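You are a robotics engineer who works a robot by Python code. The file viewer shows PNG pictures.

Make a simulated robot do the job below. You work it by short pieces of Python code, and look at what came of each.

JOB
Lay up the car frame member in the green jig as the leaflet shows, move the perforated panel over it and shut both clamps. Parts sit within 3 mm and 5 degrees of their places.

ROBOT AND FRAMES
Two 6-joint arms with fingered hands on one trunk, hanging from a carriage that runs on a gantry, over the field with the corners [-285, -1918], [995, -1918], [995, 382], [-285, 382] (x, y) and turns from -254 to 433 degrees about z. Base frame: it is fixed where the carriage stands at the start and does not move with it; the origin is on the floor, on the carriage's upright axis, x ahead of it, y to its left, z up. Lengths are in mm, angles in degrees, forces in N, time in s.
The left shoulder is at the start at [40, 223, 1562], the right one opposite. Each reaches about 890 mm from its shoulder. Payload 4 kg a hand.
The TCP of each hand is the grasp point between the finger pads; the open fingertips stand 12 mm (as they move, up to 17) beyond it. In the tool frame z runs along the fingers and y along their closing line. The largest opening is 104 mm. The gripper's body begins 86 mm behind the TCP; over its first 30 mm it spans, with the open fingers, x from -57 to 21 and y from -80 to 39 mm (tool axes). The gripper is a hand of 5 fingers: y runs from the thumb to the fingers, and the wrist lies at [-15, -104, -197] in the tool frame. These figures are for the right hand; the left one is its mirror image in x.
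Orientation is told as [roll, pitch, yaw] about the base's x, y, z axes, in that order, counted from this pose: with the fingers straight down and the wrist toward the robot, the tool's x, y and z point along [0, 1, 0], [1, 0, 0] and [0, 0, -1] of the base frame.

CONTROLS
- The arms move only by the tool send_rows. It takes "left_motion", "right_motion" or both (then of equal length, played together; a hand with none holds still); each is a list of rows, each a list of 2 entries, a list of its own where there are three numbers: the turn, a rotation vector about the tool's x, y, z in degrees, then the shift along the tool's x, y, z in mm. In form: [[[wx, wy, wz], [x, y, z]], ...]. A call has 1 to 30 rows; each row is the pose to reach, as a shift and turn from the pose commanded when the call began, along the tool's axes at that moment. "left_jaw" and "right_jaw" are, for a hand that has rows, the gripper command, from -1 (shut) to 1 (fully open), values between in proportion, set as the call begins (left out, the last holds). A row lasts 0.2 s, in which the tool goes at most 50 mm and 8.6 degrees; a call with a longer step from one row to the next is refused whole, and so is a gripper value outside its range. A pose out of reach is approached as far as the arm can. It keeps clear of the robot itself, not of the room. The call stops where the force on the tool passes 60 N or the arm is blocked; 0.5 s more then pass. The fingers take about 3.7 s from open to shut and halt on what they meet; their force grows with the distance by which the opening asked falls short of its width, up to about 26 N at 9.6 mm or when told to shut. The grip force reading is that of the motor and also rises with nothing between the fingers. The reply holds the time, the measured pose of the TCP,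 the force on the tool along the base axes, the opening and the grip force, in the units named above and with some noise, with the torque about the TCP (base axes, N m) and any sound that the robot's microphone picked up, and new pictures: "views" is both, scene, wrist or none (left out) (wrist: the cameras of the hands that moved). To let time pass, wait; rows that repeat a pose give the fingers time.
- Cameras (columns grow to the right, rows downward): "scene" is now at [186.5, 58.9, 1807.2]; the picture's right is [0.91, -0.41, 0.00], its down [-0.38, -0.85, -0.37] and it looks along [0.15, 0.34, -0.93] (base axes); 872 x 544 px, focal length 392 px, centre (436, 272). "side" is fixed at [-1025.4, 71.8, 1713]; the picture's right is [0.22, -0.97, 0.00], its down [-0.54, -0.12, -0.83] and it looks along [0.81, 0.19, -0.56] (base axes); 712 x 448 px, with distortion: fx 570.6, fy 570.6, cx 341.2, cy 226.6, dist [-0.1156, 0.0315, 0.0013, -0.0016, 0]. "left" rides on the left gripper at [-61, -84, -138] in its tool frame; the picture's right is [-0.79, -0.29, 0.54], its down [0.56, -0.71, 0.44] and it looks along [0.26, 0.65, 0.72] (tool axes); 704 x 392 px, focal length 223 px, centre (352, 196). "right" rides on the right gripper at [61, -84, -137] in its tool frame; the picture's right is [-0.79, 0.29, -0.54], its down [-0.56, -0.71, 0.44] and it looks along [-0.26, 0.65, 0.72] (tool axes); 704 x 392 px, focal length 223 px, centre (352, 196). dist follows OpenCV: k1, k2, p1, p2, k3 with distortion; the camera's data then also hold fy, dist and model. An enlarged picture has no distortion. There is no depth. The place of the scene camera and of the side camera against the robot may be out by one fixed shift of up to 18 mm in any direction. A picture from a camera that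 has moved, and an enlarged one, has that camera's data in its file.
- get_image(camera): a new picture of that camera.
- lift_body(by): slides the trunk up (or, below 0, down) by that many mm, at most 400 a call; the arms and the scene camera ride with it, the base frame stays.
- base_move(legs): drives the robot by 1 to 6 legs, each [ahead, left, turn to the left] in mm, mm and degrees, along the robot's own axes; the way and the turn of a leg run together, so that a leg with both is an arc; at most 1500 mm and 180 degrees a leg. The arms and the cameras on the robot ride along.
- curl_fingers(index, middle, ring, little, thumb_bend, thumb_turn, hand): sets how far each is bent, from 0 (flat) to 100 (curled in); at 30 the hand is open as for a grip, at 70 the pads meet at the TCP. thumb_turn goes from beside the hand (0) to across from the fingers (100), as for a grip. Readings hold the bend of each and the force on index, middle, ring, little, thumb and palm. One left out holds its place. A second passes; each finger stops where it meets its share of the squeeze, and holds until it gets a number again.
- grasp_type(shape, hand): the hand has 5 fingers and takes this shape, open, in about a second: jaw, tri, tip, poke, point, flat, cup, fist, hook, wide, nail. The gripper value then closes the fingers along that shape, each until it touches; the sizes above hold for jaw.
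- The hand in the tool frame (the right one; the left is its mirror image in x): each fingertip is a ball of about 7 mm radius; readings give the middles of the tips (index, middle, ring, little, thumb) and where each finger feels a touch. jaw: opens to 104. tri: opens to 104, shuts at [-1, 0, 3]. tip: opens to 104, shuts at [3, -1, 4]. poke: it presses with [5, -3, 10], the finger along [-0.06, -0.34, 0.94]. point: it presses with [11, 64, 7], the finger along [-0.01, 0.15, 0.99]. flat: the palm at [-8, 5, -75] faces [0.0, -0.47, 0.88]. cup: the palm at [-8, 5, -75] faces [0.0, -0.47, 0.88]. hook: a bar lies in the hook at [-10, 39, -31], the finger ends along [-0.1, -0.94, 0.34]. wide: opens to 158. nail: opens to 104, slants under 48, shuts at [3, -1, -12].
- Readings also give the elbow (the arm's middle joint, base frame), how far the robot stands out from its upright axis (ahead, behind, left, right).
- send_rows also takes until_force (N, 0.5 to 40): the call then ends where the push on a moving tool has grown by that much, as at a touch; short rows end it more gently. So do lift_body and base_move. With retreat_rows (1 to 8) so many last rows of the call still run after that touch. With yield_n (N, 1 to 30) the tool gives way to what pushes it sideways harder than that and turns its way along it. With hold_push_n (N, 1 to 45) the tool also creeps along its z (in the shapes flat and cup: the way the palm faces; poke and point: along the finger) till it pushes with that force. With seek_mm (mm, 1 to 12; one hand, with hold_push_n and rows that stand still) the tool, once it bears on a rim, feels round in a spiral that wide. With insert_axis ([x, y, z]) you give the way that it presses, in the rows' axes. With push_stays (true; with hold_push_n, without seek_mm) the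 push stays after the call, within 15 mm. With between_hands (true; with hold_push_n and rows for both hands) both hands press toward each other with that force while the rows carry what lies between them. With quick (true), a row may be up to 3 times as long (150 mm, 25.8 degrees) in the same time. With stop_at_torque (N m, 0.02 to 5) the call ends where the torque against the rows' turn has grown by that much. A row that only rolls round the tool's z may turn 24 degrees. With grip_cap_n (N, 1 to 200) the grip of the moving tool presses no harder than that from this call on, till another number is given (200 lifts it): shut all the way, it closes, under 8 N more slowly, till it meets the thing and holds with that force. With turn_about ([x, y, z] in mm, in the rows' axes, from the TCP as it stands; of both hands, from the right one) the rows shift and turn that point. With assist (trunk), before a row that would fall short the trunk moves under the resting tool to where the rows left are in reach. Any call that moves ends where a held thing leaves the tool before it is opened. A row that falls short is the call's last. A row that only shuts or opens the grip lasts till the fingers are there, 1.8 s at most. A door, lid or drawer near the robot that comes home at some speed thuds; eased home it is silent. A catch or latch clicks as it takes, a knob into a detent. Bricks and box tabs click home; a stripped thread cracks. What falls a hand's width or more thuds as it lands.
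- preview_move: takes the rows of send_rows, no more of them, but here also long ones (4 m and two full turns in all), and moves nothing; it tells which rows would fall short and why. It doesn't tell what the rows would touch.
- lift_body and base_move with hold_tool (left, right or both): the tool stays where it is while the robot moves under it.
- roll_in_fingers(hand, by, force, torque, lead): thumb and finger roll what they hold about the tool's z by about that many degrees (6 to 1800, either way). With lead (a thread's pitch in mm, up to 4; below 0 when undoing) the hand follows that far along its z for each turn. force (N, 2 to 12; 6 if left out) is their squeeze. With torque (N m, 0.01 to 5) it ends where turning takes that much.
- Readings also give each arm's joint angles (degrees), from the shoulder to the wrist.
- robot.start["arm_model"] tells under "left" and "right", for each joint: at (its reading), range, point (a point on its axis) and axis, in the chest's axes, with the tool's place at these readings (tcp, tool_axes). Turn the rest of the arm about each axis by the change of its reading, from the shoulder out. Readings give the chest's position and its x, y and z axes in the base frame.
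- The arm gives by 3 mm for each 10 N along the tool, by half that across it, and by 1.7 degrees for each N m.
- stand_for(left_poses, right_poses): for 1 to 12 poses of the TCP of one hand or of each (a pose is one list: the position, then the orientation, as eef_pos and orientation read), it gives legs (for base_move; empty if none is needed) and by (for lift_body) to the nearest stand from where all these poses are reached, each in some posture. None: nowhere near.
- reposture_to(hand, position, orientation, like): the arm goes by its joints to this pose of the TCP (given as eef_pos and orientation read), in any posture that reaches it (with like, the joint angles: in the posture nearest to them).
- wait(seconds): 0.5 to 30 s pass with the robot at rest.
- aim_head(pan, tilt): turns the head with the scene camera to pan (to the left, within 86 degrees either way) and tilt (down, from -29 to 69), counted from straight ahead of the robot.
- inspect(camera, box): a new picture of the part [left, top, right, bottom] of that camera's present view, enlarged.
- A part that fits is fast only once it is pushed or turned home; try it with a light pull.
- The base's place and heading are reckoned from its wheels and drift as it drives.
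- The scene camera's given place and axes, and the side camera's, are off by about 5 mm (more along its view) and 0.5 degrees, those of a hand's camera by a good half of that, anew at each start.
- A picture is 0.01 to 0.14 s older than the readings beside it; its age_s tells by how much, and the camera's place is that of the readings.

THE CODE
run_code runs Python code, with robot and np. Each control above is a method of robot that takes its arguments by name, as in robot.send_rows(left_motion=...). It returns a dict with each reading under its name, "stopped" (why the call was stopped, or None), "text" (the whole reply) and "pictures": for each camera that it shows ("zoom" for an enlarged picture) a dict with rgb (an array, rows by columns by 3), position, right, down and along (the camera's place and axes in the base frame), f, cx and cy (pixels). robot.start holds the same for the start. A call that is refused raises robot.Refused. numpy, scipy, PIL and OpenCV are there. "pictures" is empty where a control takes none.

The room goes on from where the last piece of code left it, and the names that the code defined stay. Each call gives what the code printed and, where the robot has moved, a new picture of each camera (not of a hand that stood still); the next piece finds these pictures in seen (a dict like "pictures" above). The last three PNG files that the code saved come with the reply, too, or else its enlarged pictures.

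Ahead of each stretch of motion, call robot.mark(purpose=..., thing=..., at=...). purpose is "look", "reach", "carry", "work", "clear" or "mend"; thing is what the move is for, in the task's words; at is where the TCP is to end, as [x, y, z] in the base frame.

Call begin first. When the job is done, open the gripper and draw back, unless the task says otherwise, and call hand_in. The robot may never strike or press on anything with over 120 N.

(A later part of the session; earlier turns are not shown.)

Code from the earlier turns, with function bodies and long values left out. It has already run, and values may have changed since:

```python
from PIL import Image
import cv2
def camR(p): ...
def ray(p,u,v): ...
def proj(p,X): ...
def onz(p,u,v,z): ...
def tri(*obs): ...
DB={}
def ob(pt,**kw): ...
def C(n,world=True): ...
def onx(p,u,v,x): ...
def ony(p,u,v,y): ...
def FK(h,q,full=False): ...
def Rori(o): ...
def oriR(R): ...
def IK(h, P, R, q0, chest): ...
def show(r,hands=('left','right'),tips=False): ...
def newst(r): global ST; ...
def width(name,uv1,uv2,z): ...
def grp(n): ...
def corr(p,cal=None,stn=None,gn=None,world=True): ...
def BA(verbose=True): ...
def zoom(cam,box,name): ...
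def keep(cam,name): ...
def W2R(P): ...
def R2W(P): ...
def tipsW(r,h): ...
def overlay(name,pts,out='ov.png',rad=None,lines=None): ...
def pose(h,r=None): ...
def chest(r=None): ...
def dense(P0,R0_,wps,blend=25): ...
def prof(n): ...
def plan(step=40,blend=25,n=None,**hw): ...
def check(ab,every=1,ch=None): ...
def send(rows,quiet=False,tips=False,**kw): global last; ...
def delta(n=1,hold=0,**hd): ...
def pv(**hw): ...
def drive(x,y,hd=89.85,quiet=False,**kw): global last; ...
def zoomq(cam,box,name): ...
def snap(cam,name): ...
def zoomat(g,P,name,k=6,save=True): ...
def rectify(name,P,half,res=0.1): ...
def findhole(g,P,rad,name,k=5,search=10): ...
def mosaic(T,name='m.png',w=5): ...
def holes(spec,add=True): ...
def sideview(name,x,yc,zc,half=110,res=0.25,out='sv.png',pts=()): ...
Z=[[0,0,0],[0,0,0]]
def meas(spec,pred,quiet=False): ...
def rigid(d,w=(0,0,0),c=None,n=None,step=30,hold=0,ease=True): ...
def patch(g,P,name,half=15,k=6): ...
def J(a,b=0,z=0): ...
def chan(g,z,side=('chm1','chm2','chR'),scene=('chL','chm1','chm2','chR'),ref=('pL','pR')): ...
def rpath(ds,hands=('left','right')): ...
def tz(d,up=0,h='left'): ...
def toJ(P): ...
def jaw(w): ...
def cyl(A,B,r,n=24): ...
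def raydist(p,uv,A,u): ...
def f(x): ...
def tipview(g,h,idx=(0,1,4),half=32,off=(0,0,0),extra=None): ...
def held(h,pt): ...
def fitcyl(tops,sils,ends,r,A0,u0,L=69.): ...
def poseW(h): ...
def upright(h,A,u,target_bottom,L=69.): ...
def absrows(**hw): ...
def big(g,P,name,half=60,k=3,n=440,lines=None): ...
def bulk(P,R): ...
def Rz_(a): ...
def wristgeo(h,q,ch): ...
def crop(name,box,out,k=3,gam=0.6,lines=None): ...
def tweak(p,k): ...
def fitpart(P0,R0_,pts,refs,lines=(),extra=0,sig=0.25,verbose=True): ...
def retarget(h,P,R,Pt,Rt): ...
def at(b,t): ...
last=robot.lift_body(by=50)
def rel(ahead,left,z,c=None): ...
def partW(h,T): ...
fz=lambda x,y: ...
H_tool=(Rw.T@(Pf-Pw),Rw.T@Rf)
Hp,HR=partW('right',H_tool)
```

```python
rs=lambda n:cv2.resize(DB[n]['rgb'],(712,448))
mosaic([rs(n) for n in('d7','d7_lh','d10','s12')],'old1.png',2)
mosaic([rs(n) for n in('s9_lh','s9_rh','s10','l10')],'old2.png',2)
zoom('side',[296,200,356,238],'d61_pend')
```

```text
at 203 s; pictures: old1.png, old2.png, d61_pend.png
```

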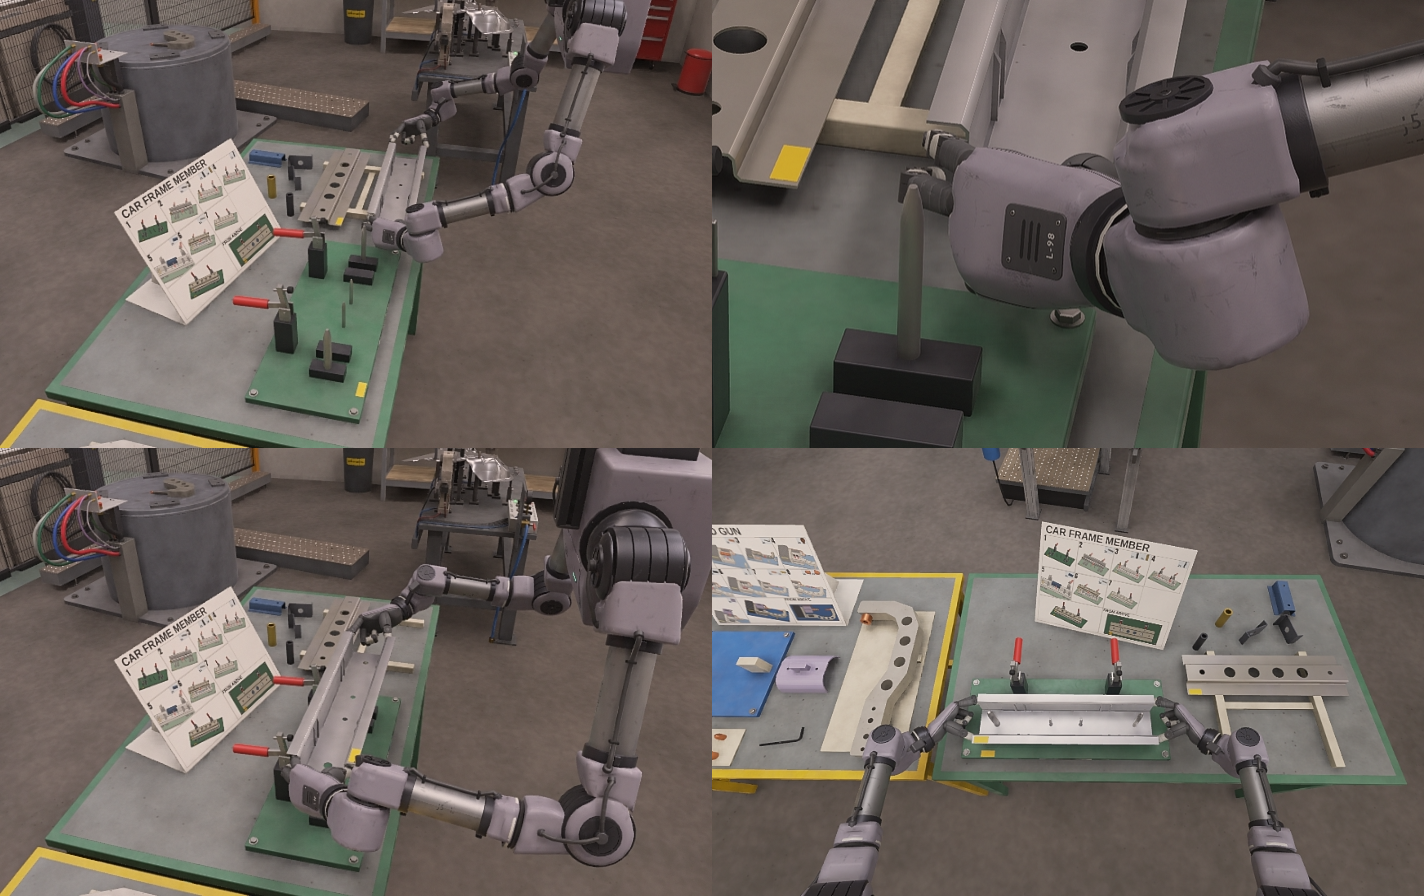

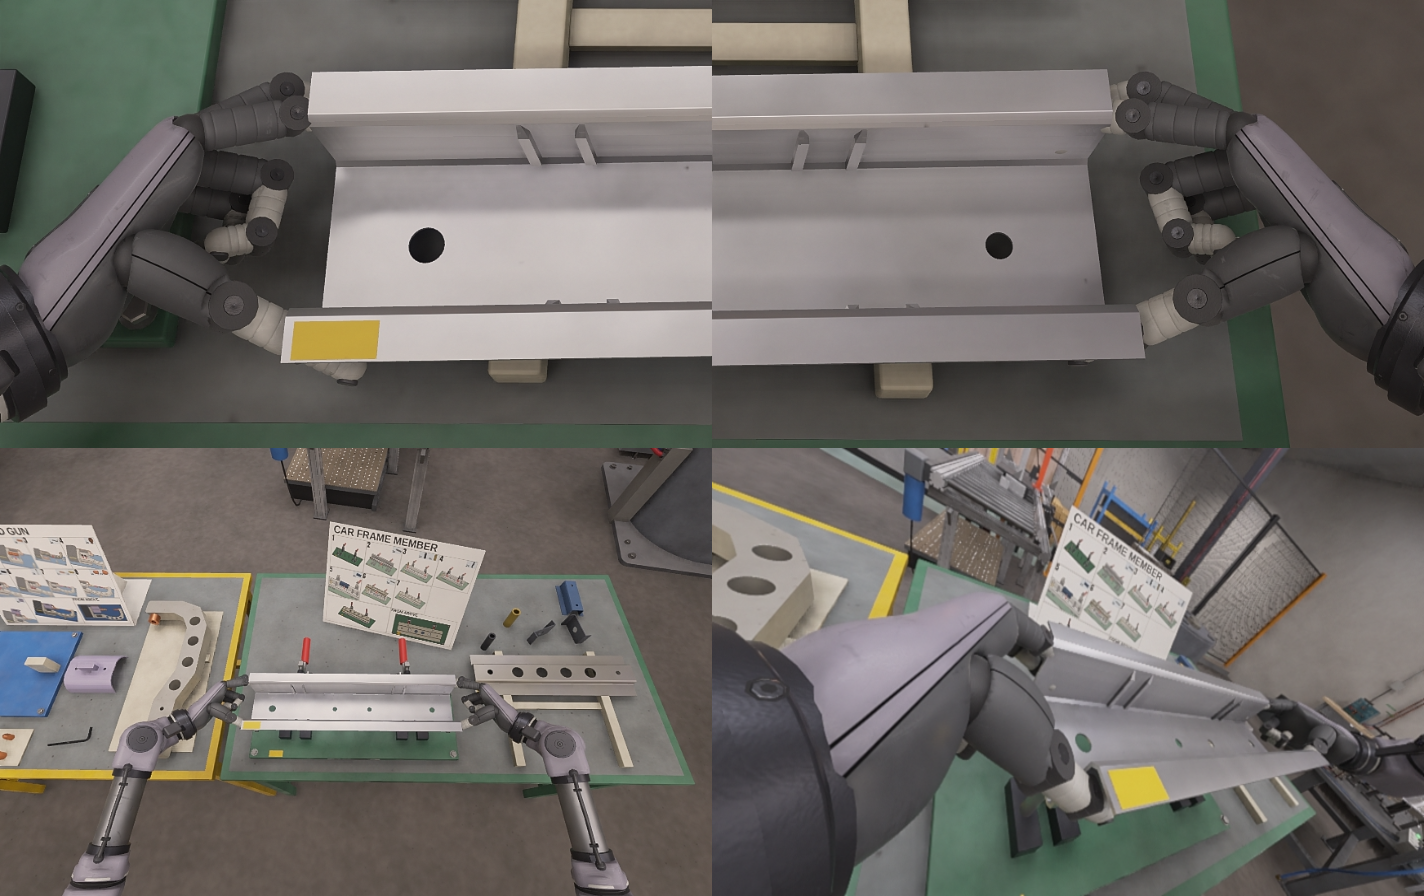

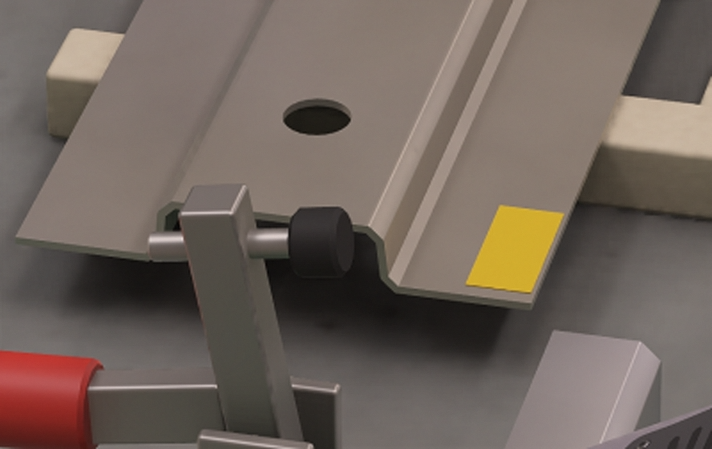

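```python
d=C('d61_pend')
for uv in((532,301),(530,309),(398,286),(388,274),(384,240),(369,227),(17,237)): print(uv,(onx(d,*uv,285.7)-[0,431.2,0]).round(1))
s=C('s50')
for uv in((339,478),(377,479),(410.5,479.5),(444,480),(477.5,480.5),(516,481)): print(onz(s,*uv,859.7).round(1))
c=chest()
for lat,ah,z,tilt in((70,430,930,0),(70,480,930,0),(70,520,960,0),(70,560,1010,0),(70,600,1050,0),(70,430,930,8),(70,480,930,8),(70,480,1050,8),(70,430,930,14),(70,520,960,6)):
    R=Rz_(c[3]-90)@Rori([0,-tilt,0]); q,e=IK('left',rel(ah,lat,z),R,last['left_joint angles'],c)
    print(lat,ah,z,tilt,q.round(0),round(e,1),pv(left=[(rel(ah,lat,z),R)])['text'][:130].split('\n')[0])
```

```text
(532, 301) [285.7 -63.8 843.7]
(530, 309) [285.7 -63.3 841.4]
(398, 286) [285.7 -31.  843.1]
(388, 274) [285.7 -28.5 846.2]
(384, 240) [285.7 -27.7 855.7]
(369, 227) [285.7 -24.  858.9]
(17, 237) [285.7  63.9 843.3]
[331.3 432.4 859.7]
[410.9 431.5 859.7]
[480.8 431.4 859.7]
[550.7 431.3 859.7]
[620.4 431.2 859.7]
[700.4 431.2 859.7]
70 430 930 0 [ 12. -13.   0.  76.  25. -86. -89.] 0.0 left hand would fall short: row 1 (row 1: the arm would meet the robot's body; short by 25.0 mm and 0.0 degrees; another posture o
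70 480 930 0 [ 21. -11.   0.  62.  27. -82. -89.] 0.0 every row is in reach
70 520 960 0 [ 29. -11.   0.  57.  28. -83. -88.] 0.0 every row is in reach
70 560 1010 0 [ 36. -10.   0.  54.  28. -87. -85.] 0.0 every row is in reach
70 600 1050 0 [ 45. -10.   0.  45.  30. -86. -84.] 0.0 every row is in reach
70 430 930 8 [ 12.  -8.   0.  75.  37. -86. -91.] 0.0 every row is in reach
70 480 930 8 [ 22.  -7.   0.  61.  39. -82. -93.] 0.0 every row is in reach
70 480 1050 8 [  19.  -10.    0.   87.   37. -101.  -78.] 0.0 every row is in reach
70 430 930 14 [ 12.  -5.   0.  73.  46. -86. -93.] 0.0 every row is in reach
70 520 960 6 [ 29.  -8.   0.  56.  36. -83. -90.] 0.0 every row is in reach
at 203 s; pictures: scene, side
```

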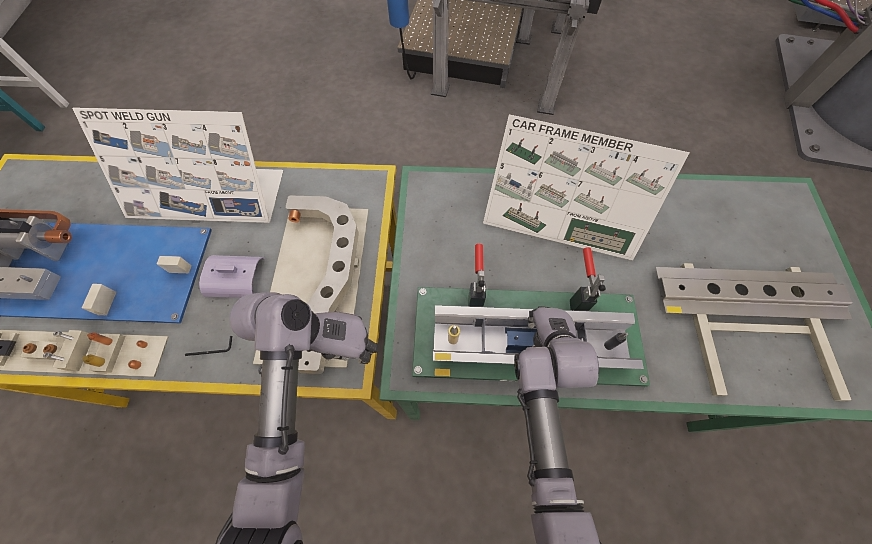

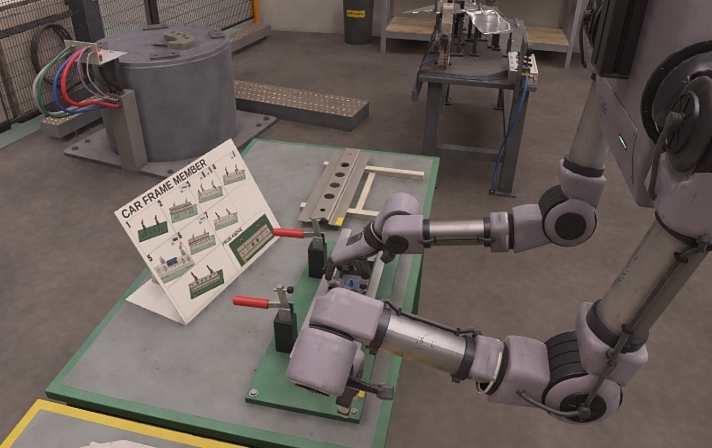

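```python
c=chest(); hd=c[3]
P=pose('right')[0]; PL=pose('left')[0]
for ah,lat in((500,207),(520,205),(490,210)):
    rows,ab=plan(step=38,n=13,right=[(P+[0,-1,50],None),(rel(ah,-lat,1042),[0,0,hd])],left=[((PL+rel(ah,lat,1042))/2+[-12,0,0],[0,0,(hd+2)/2]),(rel(ah,lat,1042),[0,0,hd])])
    print(ah,lat,robot.preview_move(**rows)['text'][:200].split('\n')[0]); check(ab,12)
    print(IK('left',rel(ah,lat,854),Rori([0,0,hd]),[0,-8,0,80,-10,-44,0],c))
```

```text
500 207 right hand would fall short: row 12, 13 (row 12: the arm would meet the robot's body; short by 8.0 mm and 0.0 degrees; the last pose is in reach with the trunk moved by 50.0 mm; with assist the robot 
right 0 [-65. 272. 922.] [ -1.  -7.   0.  83. -10. -45.   5.] 0.0
right 12 [ -86.  296. 1042.] [  4. -12.   0. 101. -10. -67.  -2.] 0.0
left 0 [-452.  192. 1010.] [   5.   -1.    0.  100.   37. -101.  -78.] 0.0
left 12 [-500.  282. 1042.] [  4. -12.   0. 101. -10. -67.  -2.] 0.0
(array([  8.01,  -6.83,   0.  ,  58.83, -11.93, -30.21,   7.02]), 5.949040132953394e-13)
520 205 right hand would fall short: row 13 (row 13: the arm would meet the robot's body; short by 7.0 mm and 0.0 degrees; the last pose is in reach with the trunk moved by 50.0 mm; with assist the robot look
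right 0 [-65. 272. 922.] [ -1.  -7.   0.  83. -10. -45.   5.] 0.0
right 12 [ -89.  316. 1042.] [  7. -11.   0.  97. -11. -67.  -1.] 0.0
left 0 [-452.  193. 1010.] [   5.   -1.    0.  100.   37. -101.  -78.] 0.0
left 12 [-499.  302. 1042.] [  7. -11.   0.  97. -11. -66.  -1.] 0.0
(array([ 11.99,  -6.74,   0.  ,  53.36, -12.75, -28.78,   8.35]), 5.208278955921987e-13)
490 210 right hand would fall short: row 12, 13 (row 12: the arm would meet the robot's body; short by 5.0 mm and 0.0 degrees; the last pose is in reach with the trunk moved by 50.0 mm; with assist the robot 
right 0 [-65. 272. 922.] [ -1.  -7.   0.  83. -10. -45.   5.] 0.0
right 12 [ -83.  286. 1042.] [  2. -11.   0. 103. -10. -68.  -3.] 0.0
left 0 [-452.  192. 1010.] [   5.   -1.    0.  101.   37. -101.  -78.] 0.0
left 12 [-503.  272. 1042.] [  2. -11.   0. 103. -10. -67.  -3.] 0.0
(array([  6.12,  -6.66,   0.  ,  61.39, -11.2 , -30.81,   6.22]), 1.5442339857421844e-13)
at 203 s; pictures: scene, side
```

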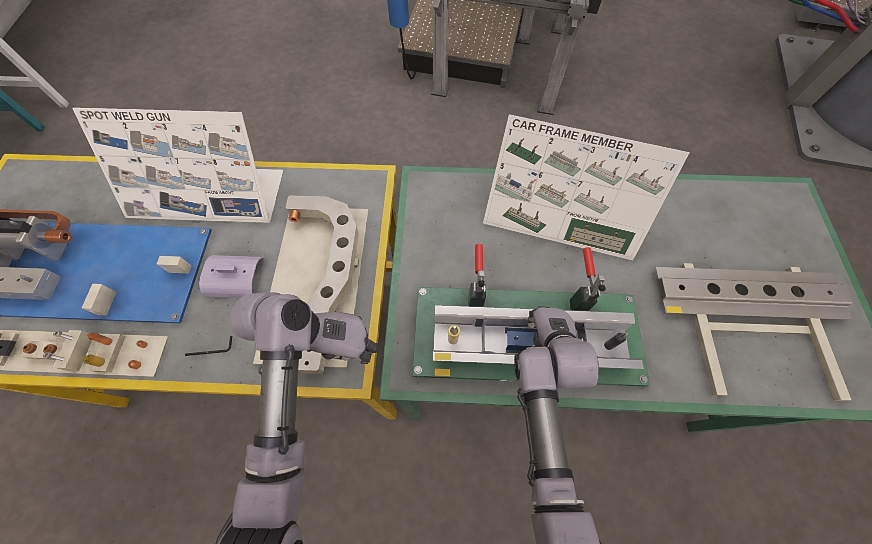

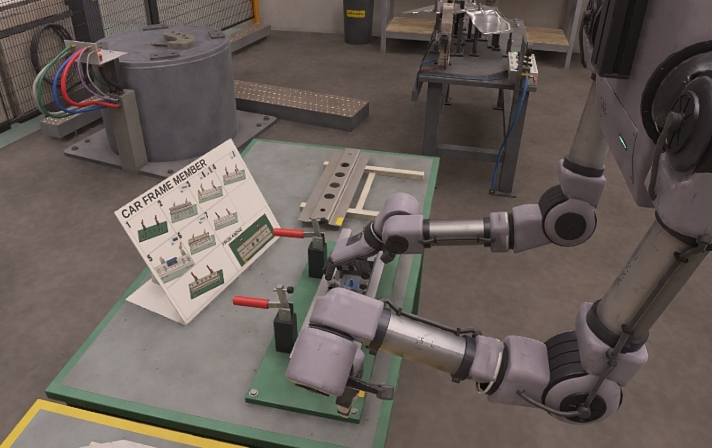

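```python
print({k:v for k,v in last.items() if 'trunk' in k or 'lift' in k or 'body' in k})
ah,lat=500,220
rows,ab=plan(step=38,n=13,right=[(P+[0,-1,50],None),(rel(ah,-lat,1040),[0,0,hd])],left=[((PL+rel(ah,lat,1040))/2+[-8,0,0],[0,0,(hd+2)/2]),(rel(ah,lat,1040),[0,0,hd])])
t=robot.preview_move(**rows)['text']; print(t[:100]); assert t.startswith('every')
robot.mark(purpose='clear',thing='blue hat section',at=rel(ah,-lat,1040).tolist())
send(rows,quiet=True)
snap('scene','s62'); snap('side','d62'); snap('right','r62'); zoomat('r62',J(0,0,893),'H',2)
robot.mark(purpose='reach',thing='perforated panel',at=[722.7,431.2,855])
drive(516,-69,90)
snap('scene','s63'); snap('side','d63'); snap('right','r63'); snap('left','l63')
pred={'pL':np.array([330.6,431.2,859.7]),'pR':np.array([700.7,431.3,859.6])}
M=meas({'s63':['pL','pR'],'l63':['pL'],'r63':['pR'],'d63':['pL','pR']},pred)
```

```text
{'trunk travel left (down, up)': [-701.0, 99.0]}
every row is in reach
left fingertips at the last pose, as now bent (base frame): [[-507.0, 298.0, 1
t 210.7 stopped None base [499.9, -76.4, 90.2] chest [501.0, -71.7, 1528.1]
  left pos [282.2, 427.4, 1041.6] ori [0.3, 0.0, 89.6] F [-0.6, -0.5, 0.9] M [0.0, -0.02, 0.04] w 17.5 g 0.1
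    ff [0.0, 0.0, 0.0, 0.0, 0.1, 0.0] bend [63.0, 63.0, 95.0, 96.0, 63.0, 100.0] q [3.5, -9.4, 0.0, 101.1, -8.4, -67.5, -2.3]
  right pos [721.0, 429.3, 1040.5] ori [-0.5, 0.0, 89.7] F [-0.4, 0.2, -1.0] M [0.01, 0.01, 0.0] w 37.1 g 0.0
    ff [0.0, 0.1, 0.0, 0.1, 0.0, 0.0] bend [56.0, 56.0, 95.0, 96.0, 56.0, 100.0] q [3.6, -9.7, 0.0, 101.0, -9.4, -67.4, -1.9]
s63 pL [331.2 431.8 859.7] d [0.57 0.59] dia 16.5 score 0.97
s63 pR [701.1 431.7 859.6] d [0.41 0.4 ] dia 12.7 score 0.96
l63 pL [331.8 431.6 859.7] d [1.16 0.39] dia 16.7 score 0.98
r63 pR [701.1 433.3 859.6] d [0.36 1.97] dia 12.7 score 0.97
d63 pL [329.9 431.2 859.7] d [-0.69 -0.01] dia 16.8 score 0.93
d63 pR [700.3 431.  859.6] d [-0.43 -0.35] dia 12.9 score 0.69
at 211 s; pictures: scene, right, left, side, r62_H.png, m.png
```

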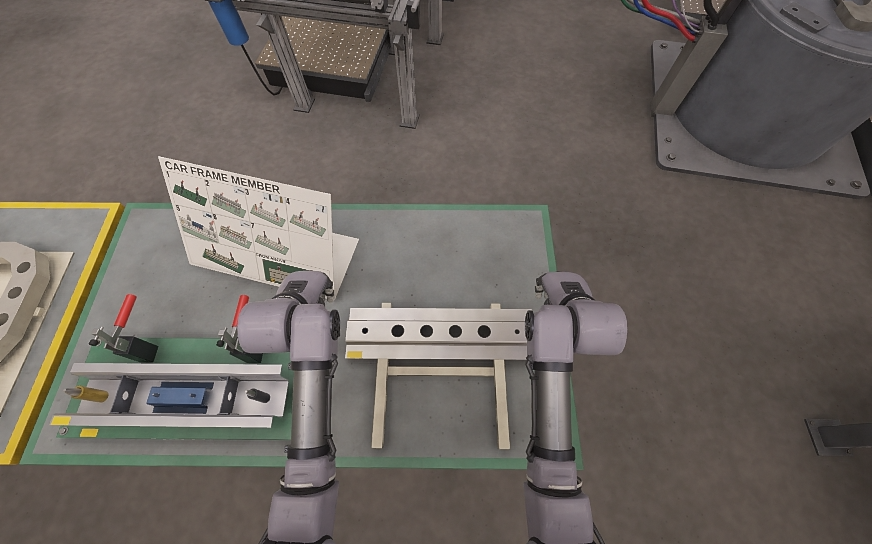

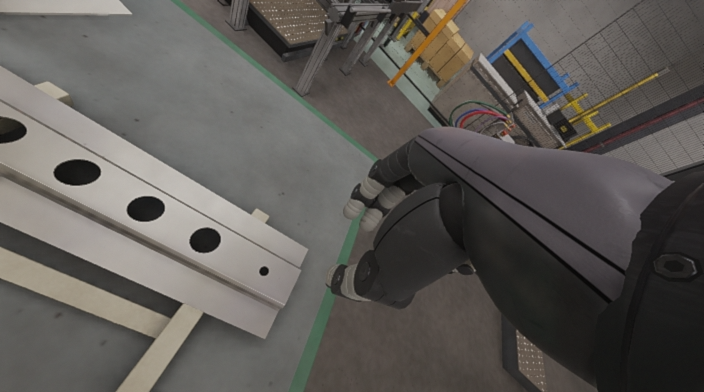

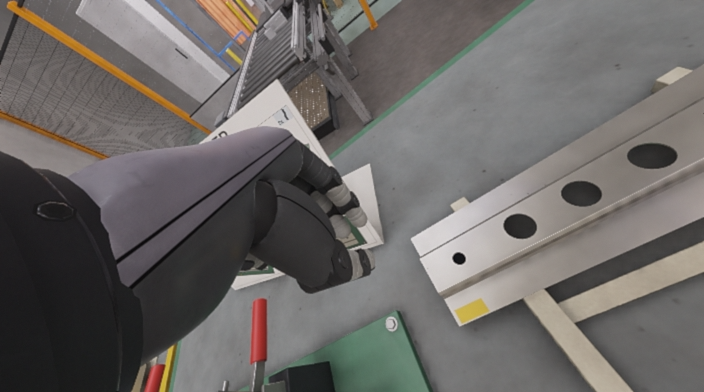

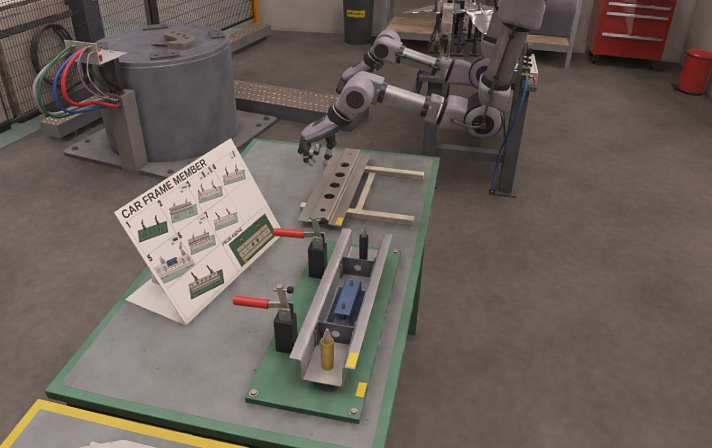

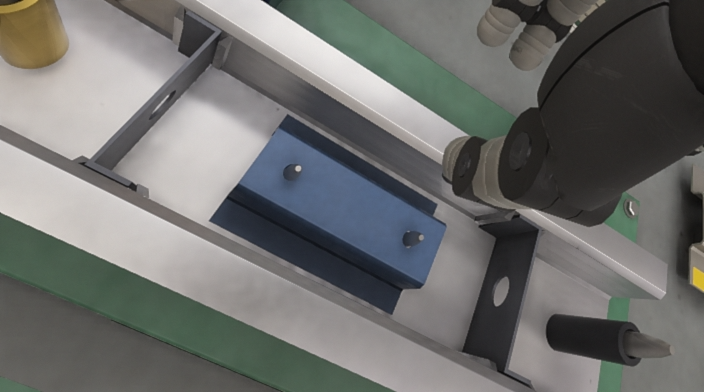

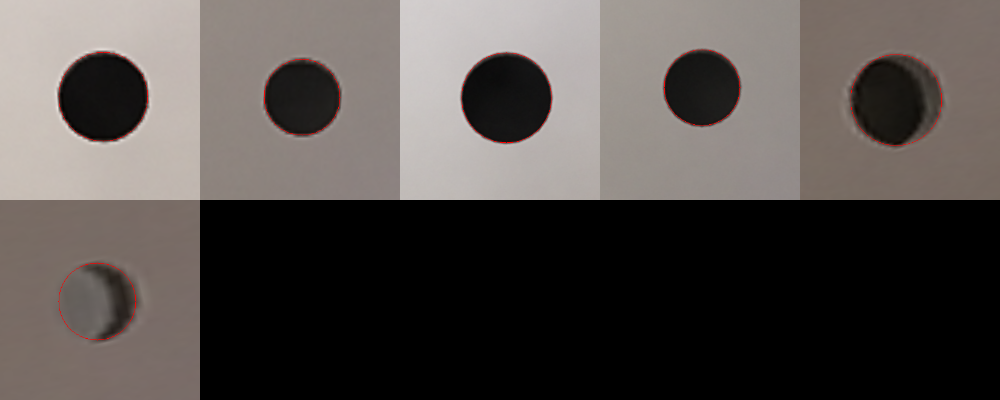

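```python
GL=W2R([307.9,431.3,862]); GR=W2R([723.7,431.8,862])
rows,ab=plan(n=9,left=[(GL+[0,0,70],[0,0,90]),(GL,[0,0,90])],right=[(GR+[0,0,70],[0,0,90]),(GR,[0,0,90])]); check(ab,4)
t=robot.preview_move(**rows)['text']; print(t[:200]); assert t.startswith('every')
send(rows,tips=True,left_jaw=jaw(70),right_jaw=jaw(70),grip_cap_n=200)
snap('scene','s64'); snap('side','d64'); snap('right','r64'); snap('left','l64')
M=meas({'s64':['pL','pR'],'l64':['pL'],'r64':['pR']},pred)
zoomat('d64',GL,'lh',6); zoomat('l64',GL,'lh',1.8); zoomat('r64',GR,'rh',1.8)
```

```text
left 0 [ 284.  428. 1032.] [  3. -10.   0. 100.  -9. -66.  -2.] 0.0
left 4 [306. 431. 941.] [  4. -10.   0.  81. -12. -48.   2.] 0.0
left 8 [308. 431. 862.] [  8.  -9.   0.  60. -14. -32.   8.] 0.0
right 0 [ 721.  430. 1031.] [  3.  -9.   0.  99.  -9. -66.  -1.] 0.0
right 4 [724. 432. 939.] [  4.  -7.   0.  82.  -7. -49.   1.] 0.0
right 8 [724. 432. 862.] [  8.  -5.   0.  62.  -8. -33.   5.] 0.0
every row is in reach
left fingertips at the last pose, as now bent (base frame): [[315.0, 448.0, 857.0], [298.0, 448.0, 857.0], [282.0, 425.0, 917.0], [266.0, 422.0, 923.0], [308.0, 415.0, 858.0]]
ri
t 213.0 stopped None base [500.2, -76.4, 90.2] chest [501.2, -71.7, 1528.1]
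  left pos [309.6, 433.0, 859.1] ori [-0.3, 0.2, 90.2] F [0.8, -0.1, -0.1] M [0.03, 0.01, 0.02] w 70.6 g 0.1
    ff [0.0, 0.1, 0.0, 0.0, 0.0, 0.0] bend [43.0, 43.0, 95.0, 96.0, 43.0, 99.0] q [8.5, -8.4, 0.0, 59.3, -14.0, -31.4, 8.3]
    tips [[-8.3, 41.1, 4.4], [9.9, 41.6, 3.6], [26.2, -7.6, -56.1], [41.9, -9.9, -62.1], [0.8, -43.1, 2.8]]
  right pos [723.6, 431.8, 863.2] ori [0.1, 0.2, 89.8] F [0.1, -0.4, -0.3] M [-0.01, -0.01, 0.01] w 70.3 g 0.1
    ff [0.0, 0.0, 0.0, 0.1, 0.0, 0.0] bend [43.0, 43.0, 95.0, 96.0, 43.0, 99.0] q [7.8, -5.4, 0.0, 61.8, -9.0, -33.0, 5.1]
    tips [[9.3, 41.6, 4.3], [-10.4, 42.5, 3.9], [-26.0, -7.4, -55.6], [-41.1, -10.8, -61.9], [-0.2, -43.1, 3.6]]
  * left joints allow a turn about the tool's z of [80.0, -20.0]
  * right joints allow a turn about the tool's z of [50.0, -80.0]
s64 pL [331.2 431.8 859.7] d [0.64 0.64] dia 16.6 score 0.9
s64 pR [701.1 431.8 859.6] d [0.41 0.45] dia 12.7 score 0.97
l64 pL [332.  432.4 859.7] d [1.4  1.24] dia 16.7 score 0.9
r64 pR [702.1 430.7 859.6] d [ 1.41 -0.61] dia 12.9 score 0.97
at 213 s; pictures: scene, right, left, side, d64_lh.png, l64_lh.png, r64_rh.png
```

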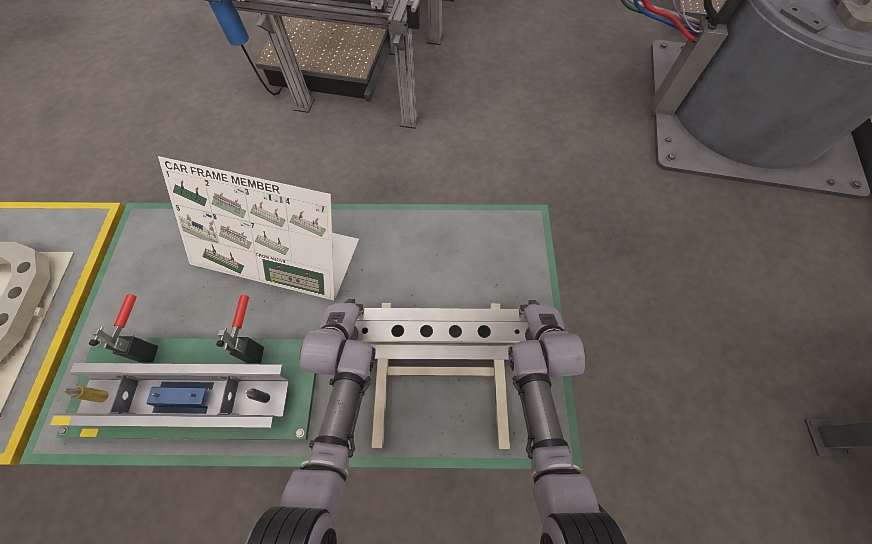

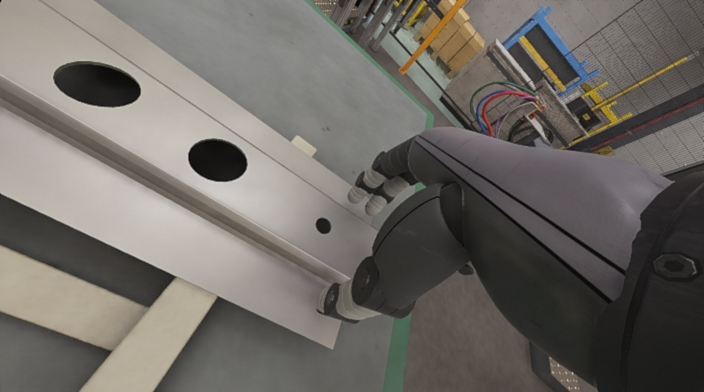

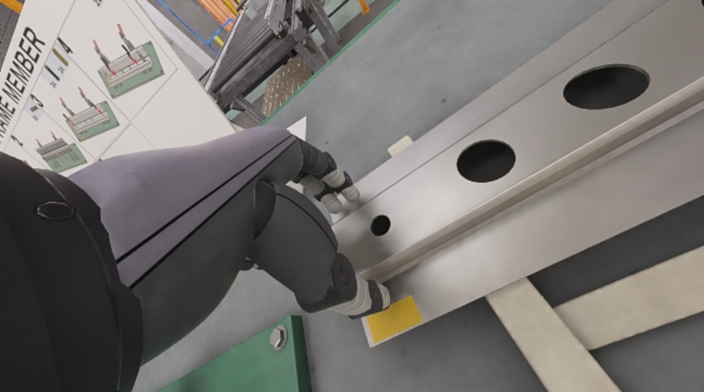

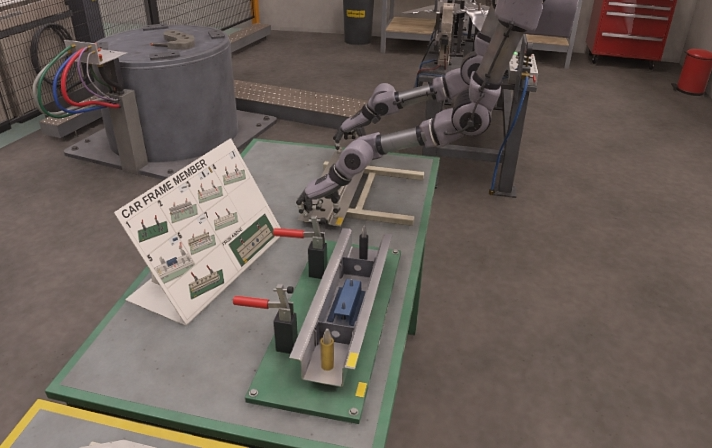

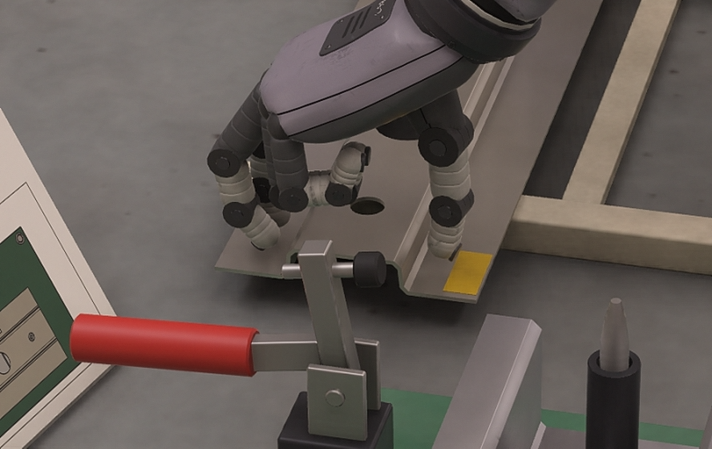

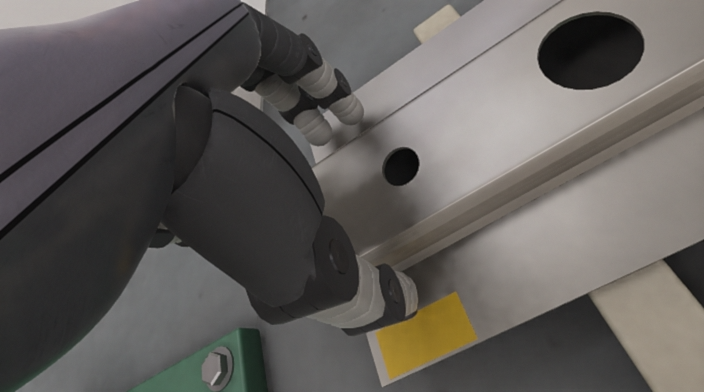

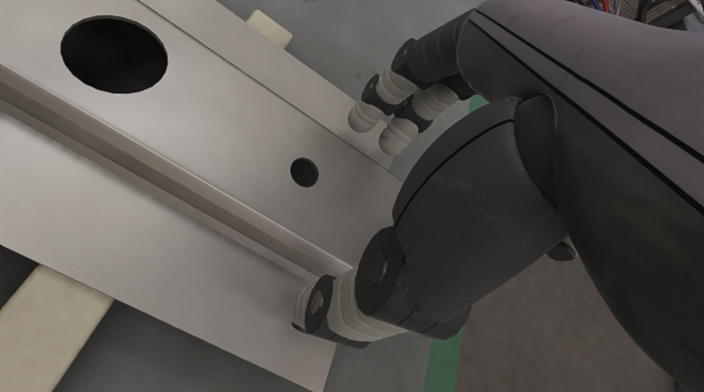

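```python
rows={**rpath([[-0.5,-0.4,-z] for z in(1.5,3,4,5,6,7)],['left']),**rpath([[0,-0.4,-z] for z in(4.5,7.5,8.7,9.7,10.7,11.7)],['right'])}
send(rows,tips=True,until_force=2.5)
snap('scene','s65'); snap('side','d65'); snap('right','r65'); snap('left','l65')
M=meas({'l65':['pL'],'r65':['pR']},pred)
zoomat('d65',GL,'lh',6); zoomat('l65',GL,'lh',1.8); zoomat('r65',GR,'rh',1.8)
```

```text
t 214.6 stopped stopped in row 6 (right hand): the force on the tool changed by as much as was asked; the commanded pose now lies on the row's line, as far along as the tool got base [500.2, -76.4, 90.2] chest [501.2, -71.7, 1528.1]
  left pos [307.1, 431.8, 857.0] ori [-0.3, 0.2, 90.2] F [-0.8, -0.2, 0.3] M [0.03, -0.03, 0.0] w 70.6 g 0.0
    ff [0.1, 0.1, 0.1, 0.0, 0.0, 0.1] bend [43.0, 43.0, 95.0, 96.0, 43.0, 99.0] q [8.5, -8.1, 0.0, 58.6, -13.7, -30.8, 8.3]
    tips [[-8.3, 41.1, 4.4], [9.9, 41.6, 3.6], [26.2, -7.6, -56.1], [41.9, -9.9, -62.1], [0.8, -43.1, 2.8]]
  right pos [726.0, 432.0, 855.1] ori [0.0, 0.0, 89.8] F [-0.7, 0.5, 1.1] M [0.03, -0.01, -0.04] w 70.5 g 0.1
    ff [0.1, 0.5, 0.0, 0.1, 0.0, 0.0] bend [43.0, 43.0, 95.0, 96.0, 42.0, 99.0] q [8.5, -5.1, 0.0, 58.9, -9.2, -30.6, 5.7]
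    tips [[9.3, 41.6, 4.3], [-10.4, 42.5, 3.9], [-26.0, -7.4, -55.6], [-41.1, -10.8, -61.9], [-0.2, -43.1, 3.6]]
  * right_touch [None, [-9.6, 42.2, 12.2], None, None, None]
  * left joints allow a turn about the tool's z of [70.0, -30.0]
  * right joints allow a turn about the tool's z of [80.0, -70.0]
  * stopped in row 6 (right hand) the force on the tool changed by as much as was asked; the commanded pose now lies on the row's line, as far along as the tool got
l65 pL [331.6 432.2 859.7] d [0.98 0.96] dia 16.7 score 0.88
r65 pR [702.1 432.4 859.6] d [1.43 1.12] dia 12.9 score 0.97
at 215 s; pictures: scene, right, left, side, d65_lh.png, l65_lh.png, r65_rh.png
```

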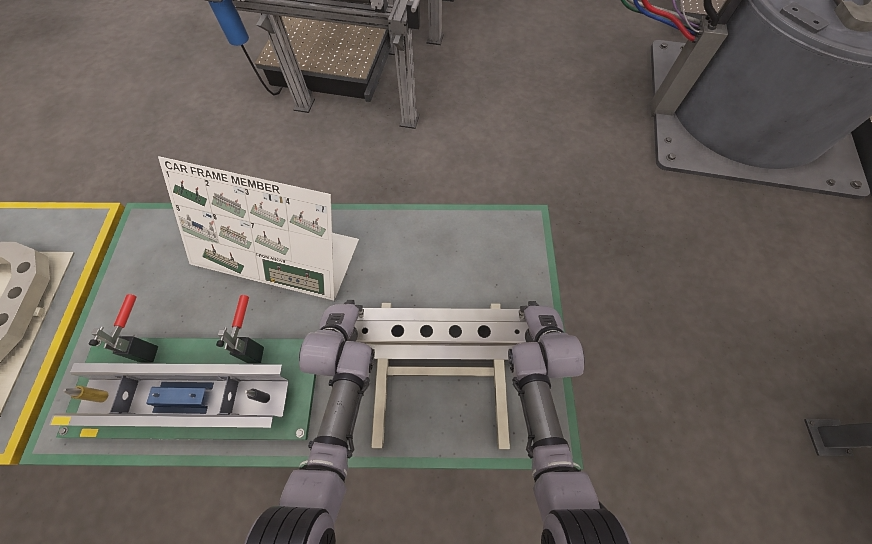

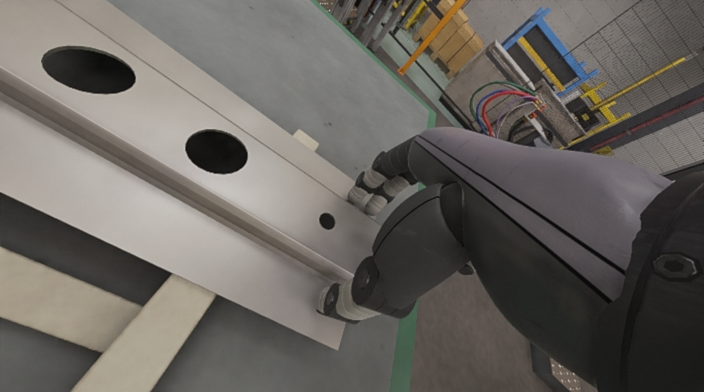

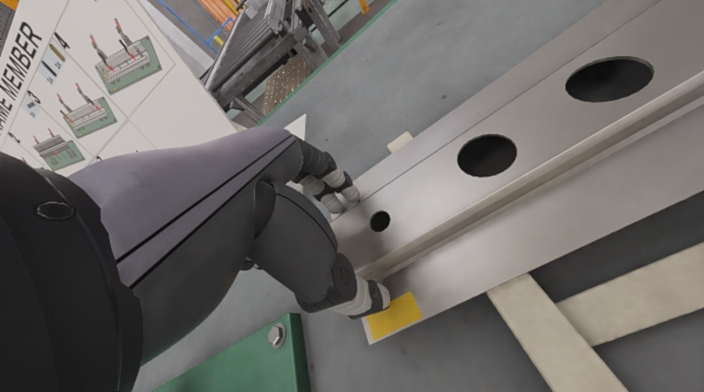

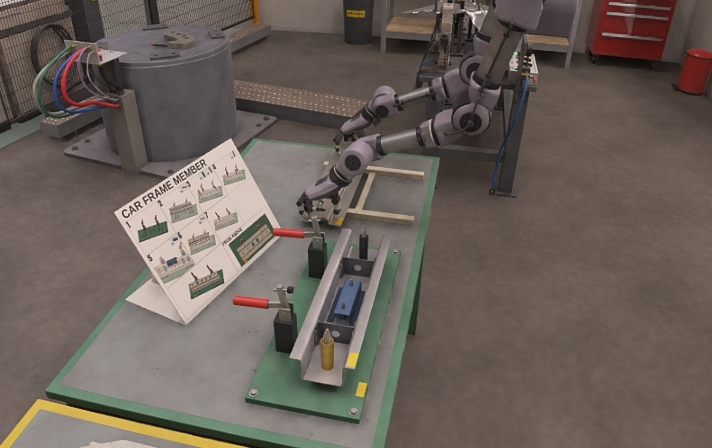

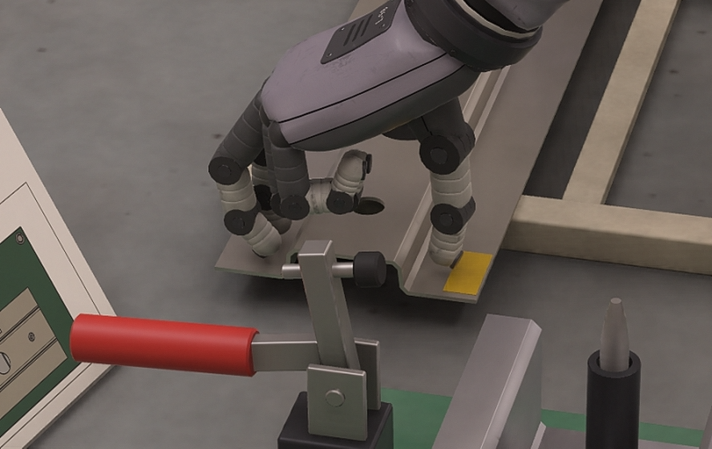

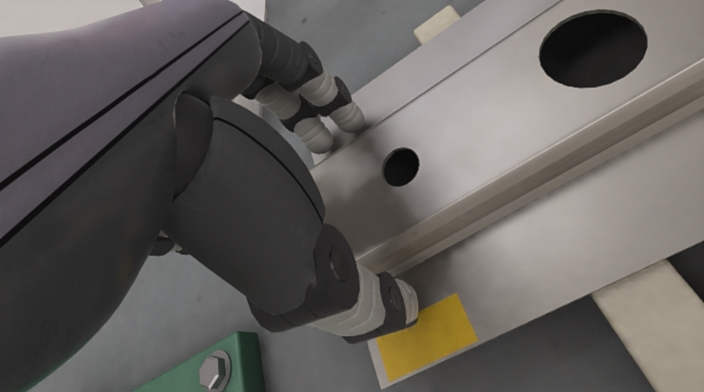

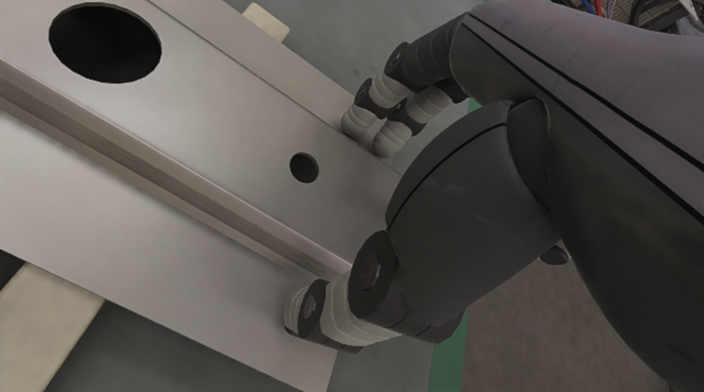

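```python
send(delta(n=1,hold=5,left=[0,0,-1.6],right=[0,0,0.1]),tips=True,left_jaw=-1,right_jaw=-1,grip_cap_n=200)
snap('scene','s66'); snap('side','d66'); snap('right','r66'); snap('left','l66')
M=meas({'s66':['pL','pR'],'l66':['pL'],'r66':['pR']},pred)
zoomat('d66',GL,'lh',6); zoomat('l66',GL,'lh',1.8); zoomat('r66',GR,'rh',1.8)
```

```text
t 216.2 stopped None base [500.2, -76.4, 90.2] chest [501.2, -71.6, 1528.1]
  left pos [307.1, 431.0, 855.4] ori [-0.3, 0.3, 90.2] F [0.4, -1.3, 0.5] M [-0.04, -0.03, 0.01] w 50.5 g 26.0
    ff [10.3, 10.7, 0.0, 0.0, 21.7, 0.0] bend [50.0, 50.0, 97.0, 98.0, 51.0, 100.0] q [8.6, -8.1, 0.0, 58.1, -13.8, -30.5, 8.5]
    tips [[-9.0, 33.2, 4.2], [10.7, 33.4, 3.6], [25.4, -6.9, -58.3], [41.7, -9.3, -64.5], [0.0, -32.5, 3.5]]
  right pos [723.6, 431.9, 853.9] ori [0.0, 0.0, 89.8] F [-1.0, 0.6, -0.9] M [-0.01, -0.01, -0.05] w 48.5 g 25.9
    ff [12.4, 12.7, 0.0, 0.1, 24.0, 0.1] bend [51.0, 51.0, 98.0, 98.0, 55.0, 100.0] q [8.4, -5.2, 0.0, 59.0, -9.3, -30.7, 5.8]
    tips [[8.4, 31.7, 4.0], [-10.5, 32.1, 3.9], [-26.1, -6.9, -60.1], [-41.4, -8.3, -65.4], [-0.1, -33.2, 2.8]]
  * left_mean force [0.15, 0.22, 0.19]
  * left_touch [[-9.0, 28.6, 3.8], [10.0, 29.2, 4.2], None, None, [0.1, -26.2, 3.8]]
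  * right_mean force [0.1, 0.95, -0.05]
  * right_touch [[7.8, 27.3, 4.3], [-9.7, 27.5, 4.0], None, None, [0.3, -28.0, 2.9]]
  * left joints allow a turn about the tool's z of [80.0, -30.0]
  * right joints allow a turn about the tool's z of [80.0, -70.0]
s66 pL [331.2 431.9 859.7] d [0.64 0.72] dia 16.5 score 0.86
s66 pR [701.1 431.5 859.6] d [0.4  0.17] dia 12.7 score 0.97
l66 pL [331.7 431.4 859.7] d [1.13 0.16] dia 16.7 score 0.86
r66 pR [700.8 430.6 859.6] d [ 0.09 -0.67] dia 12.8 score 0.95
at 216 s; pictures: scene, right, left, side, d66_lh.png, l66_lh.png, r66_rh.png
```

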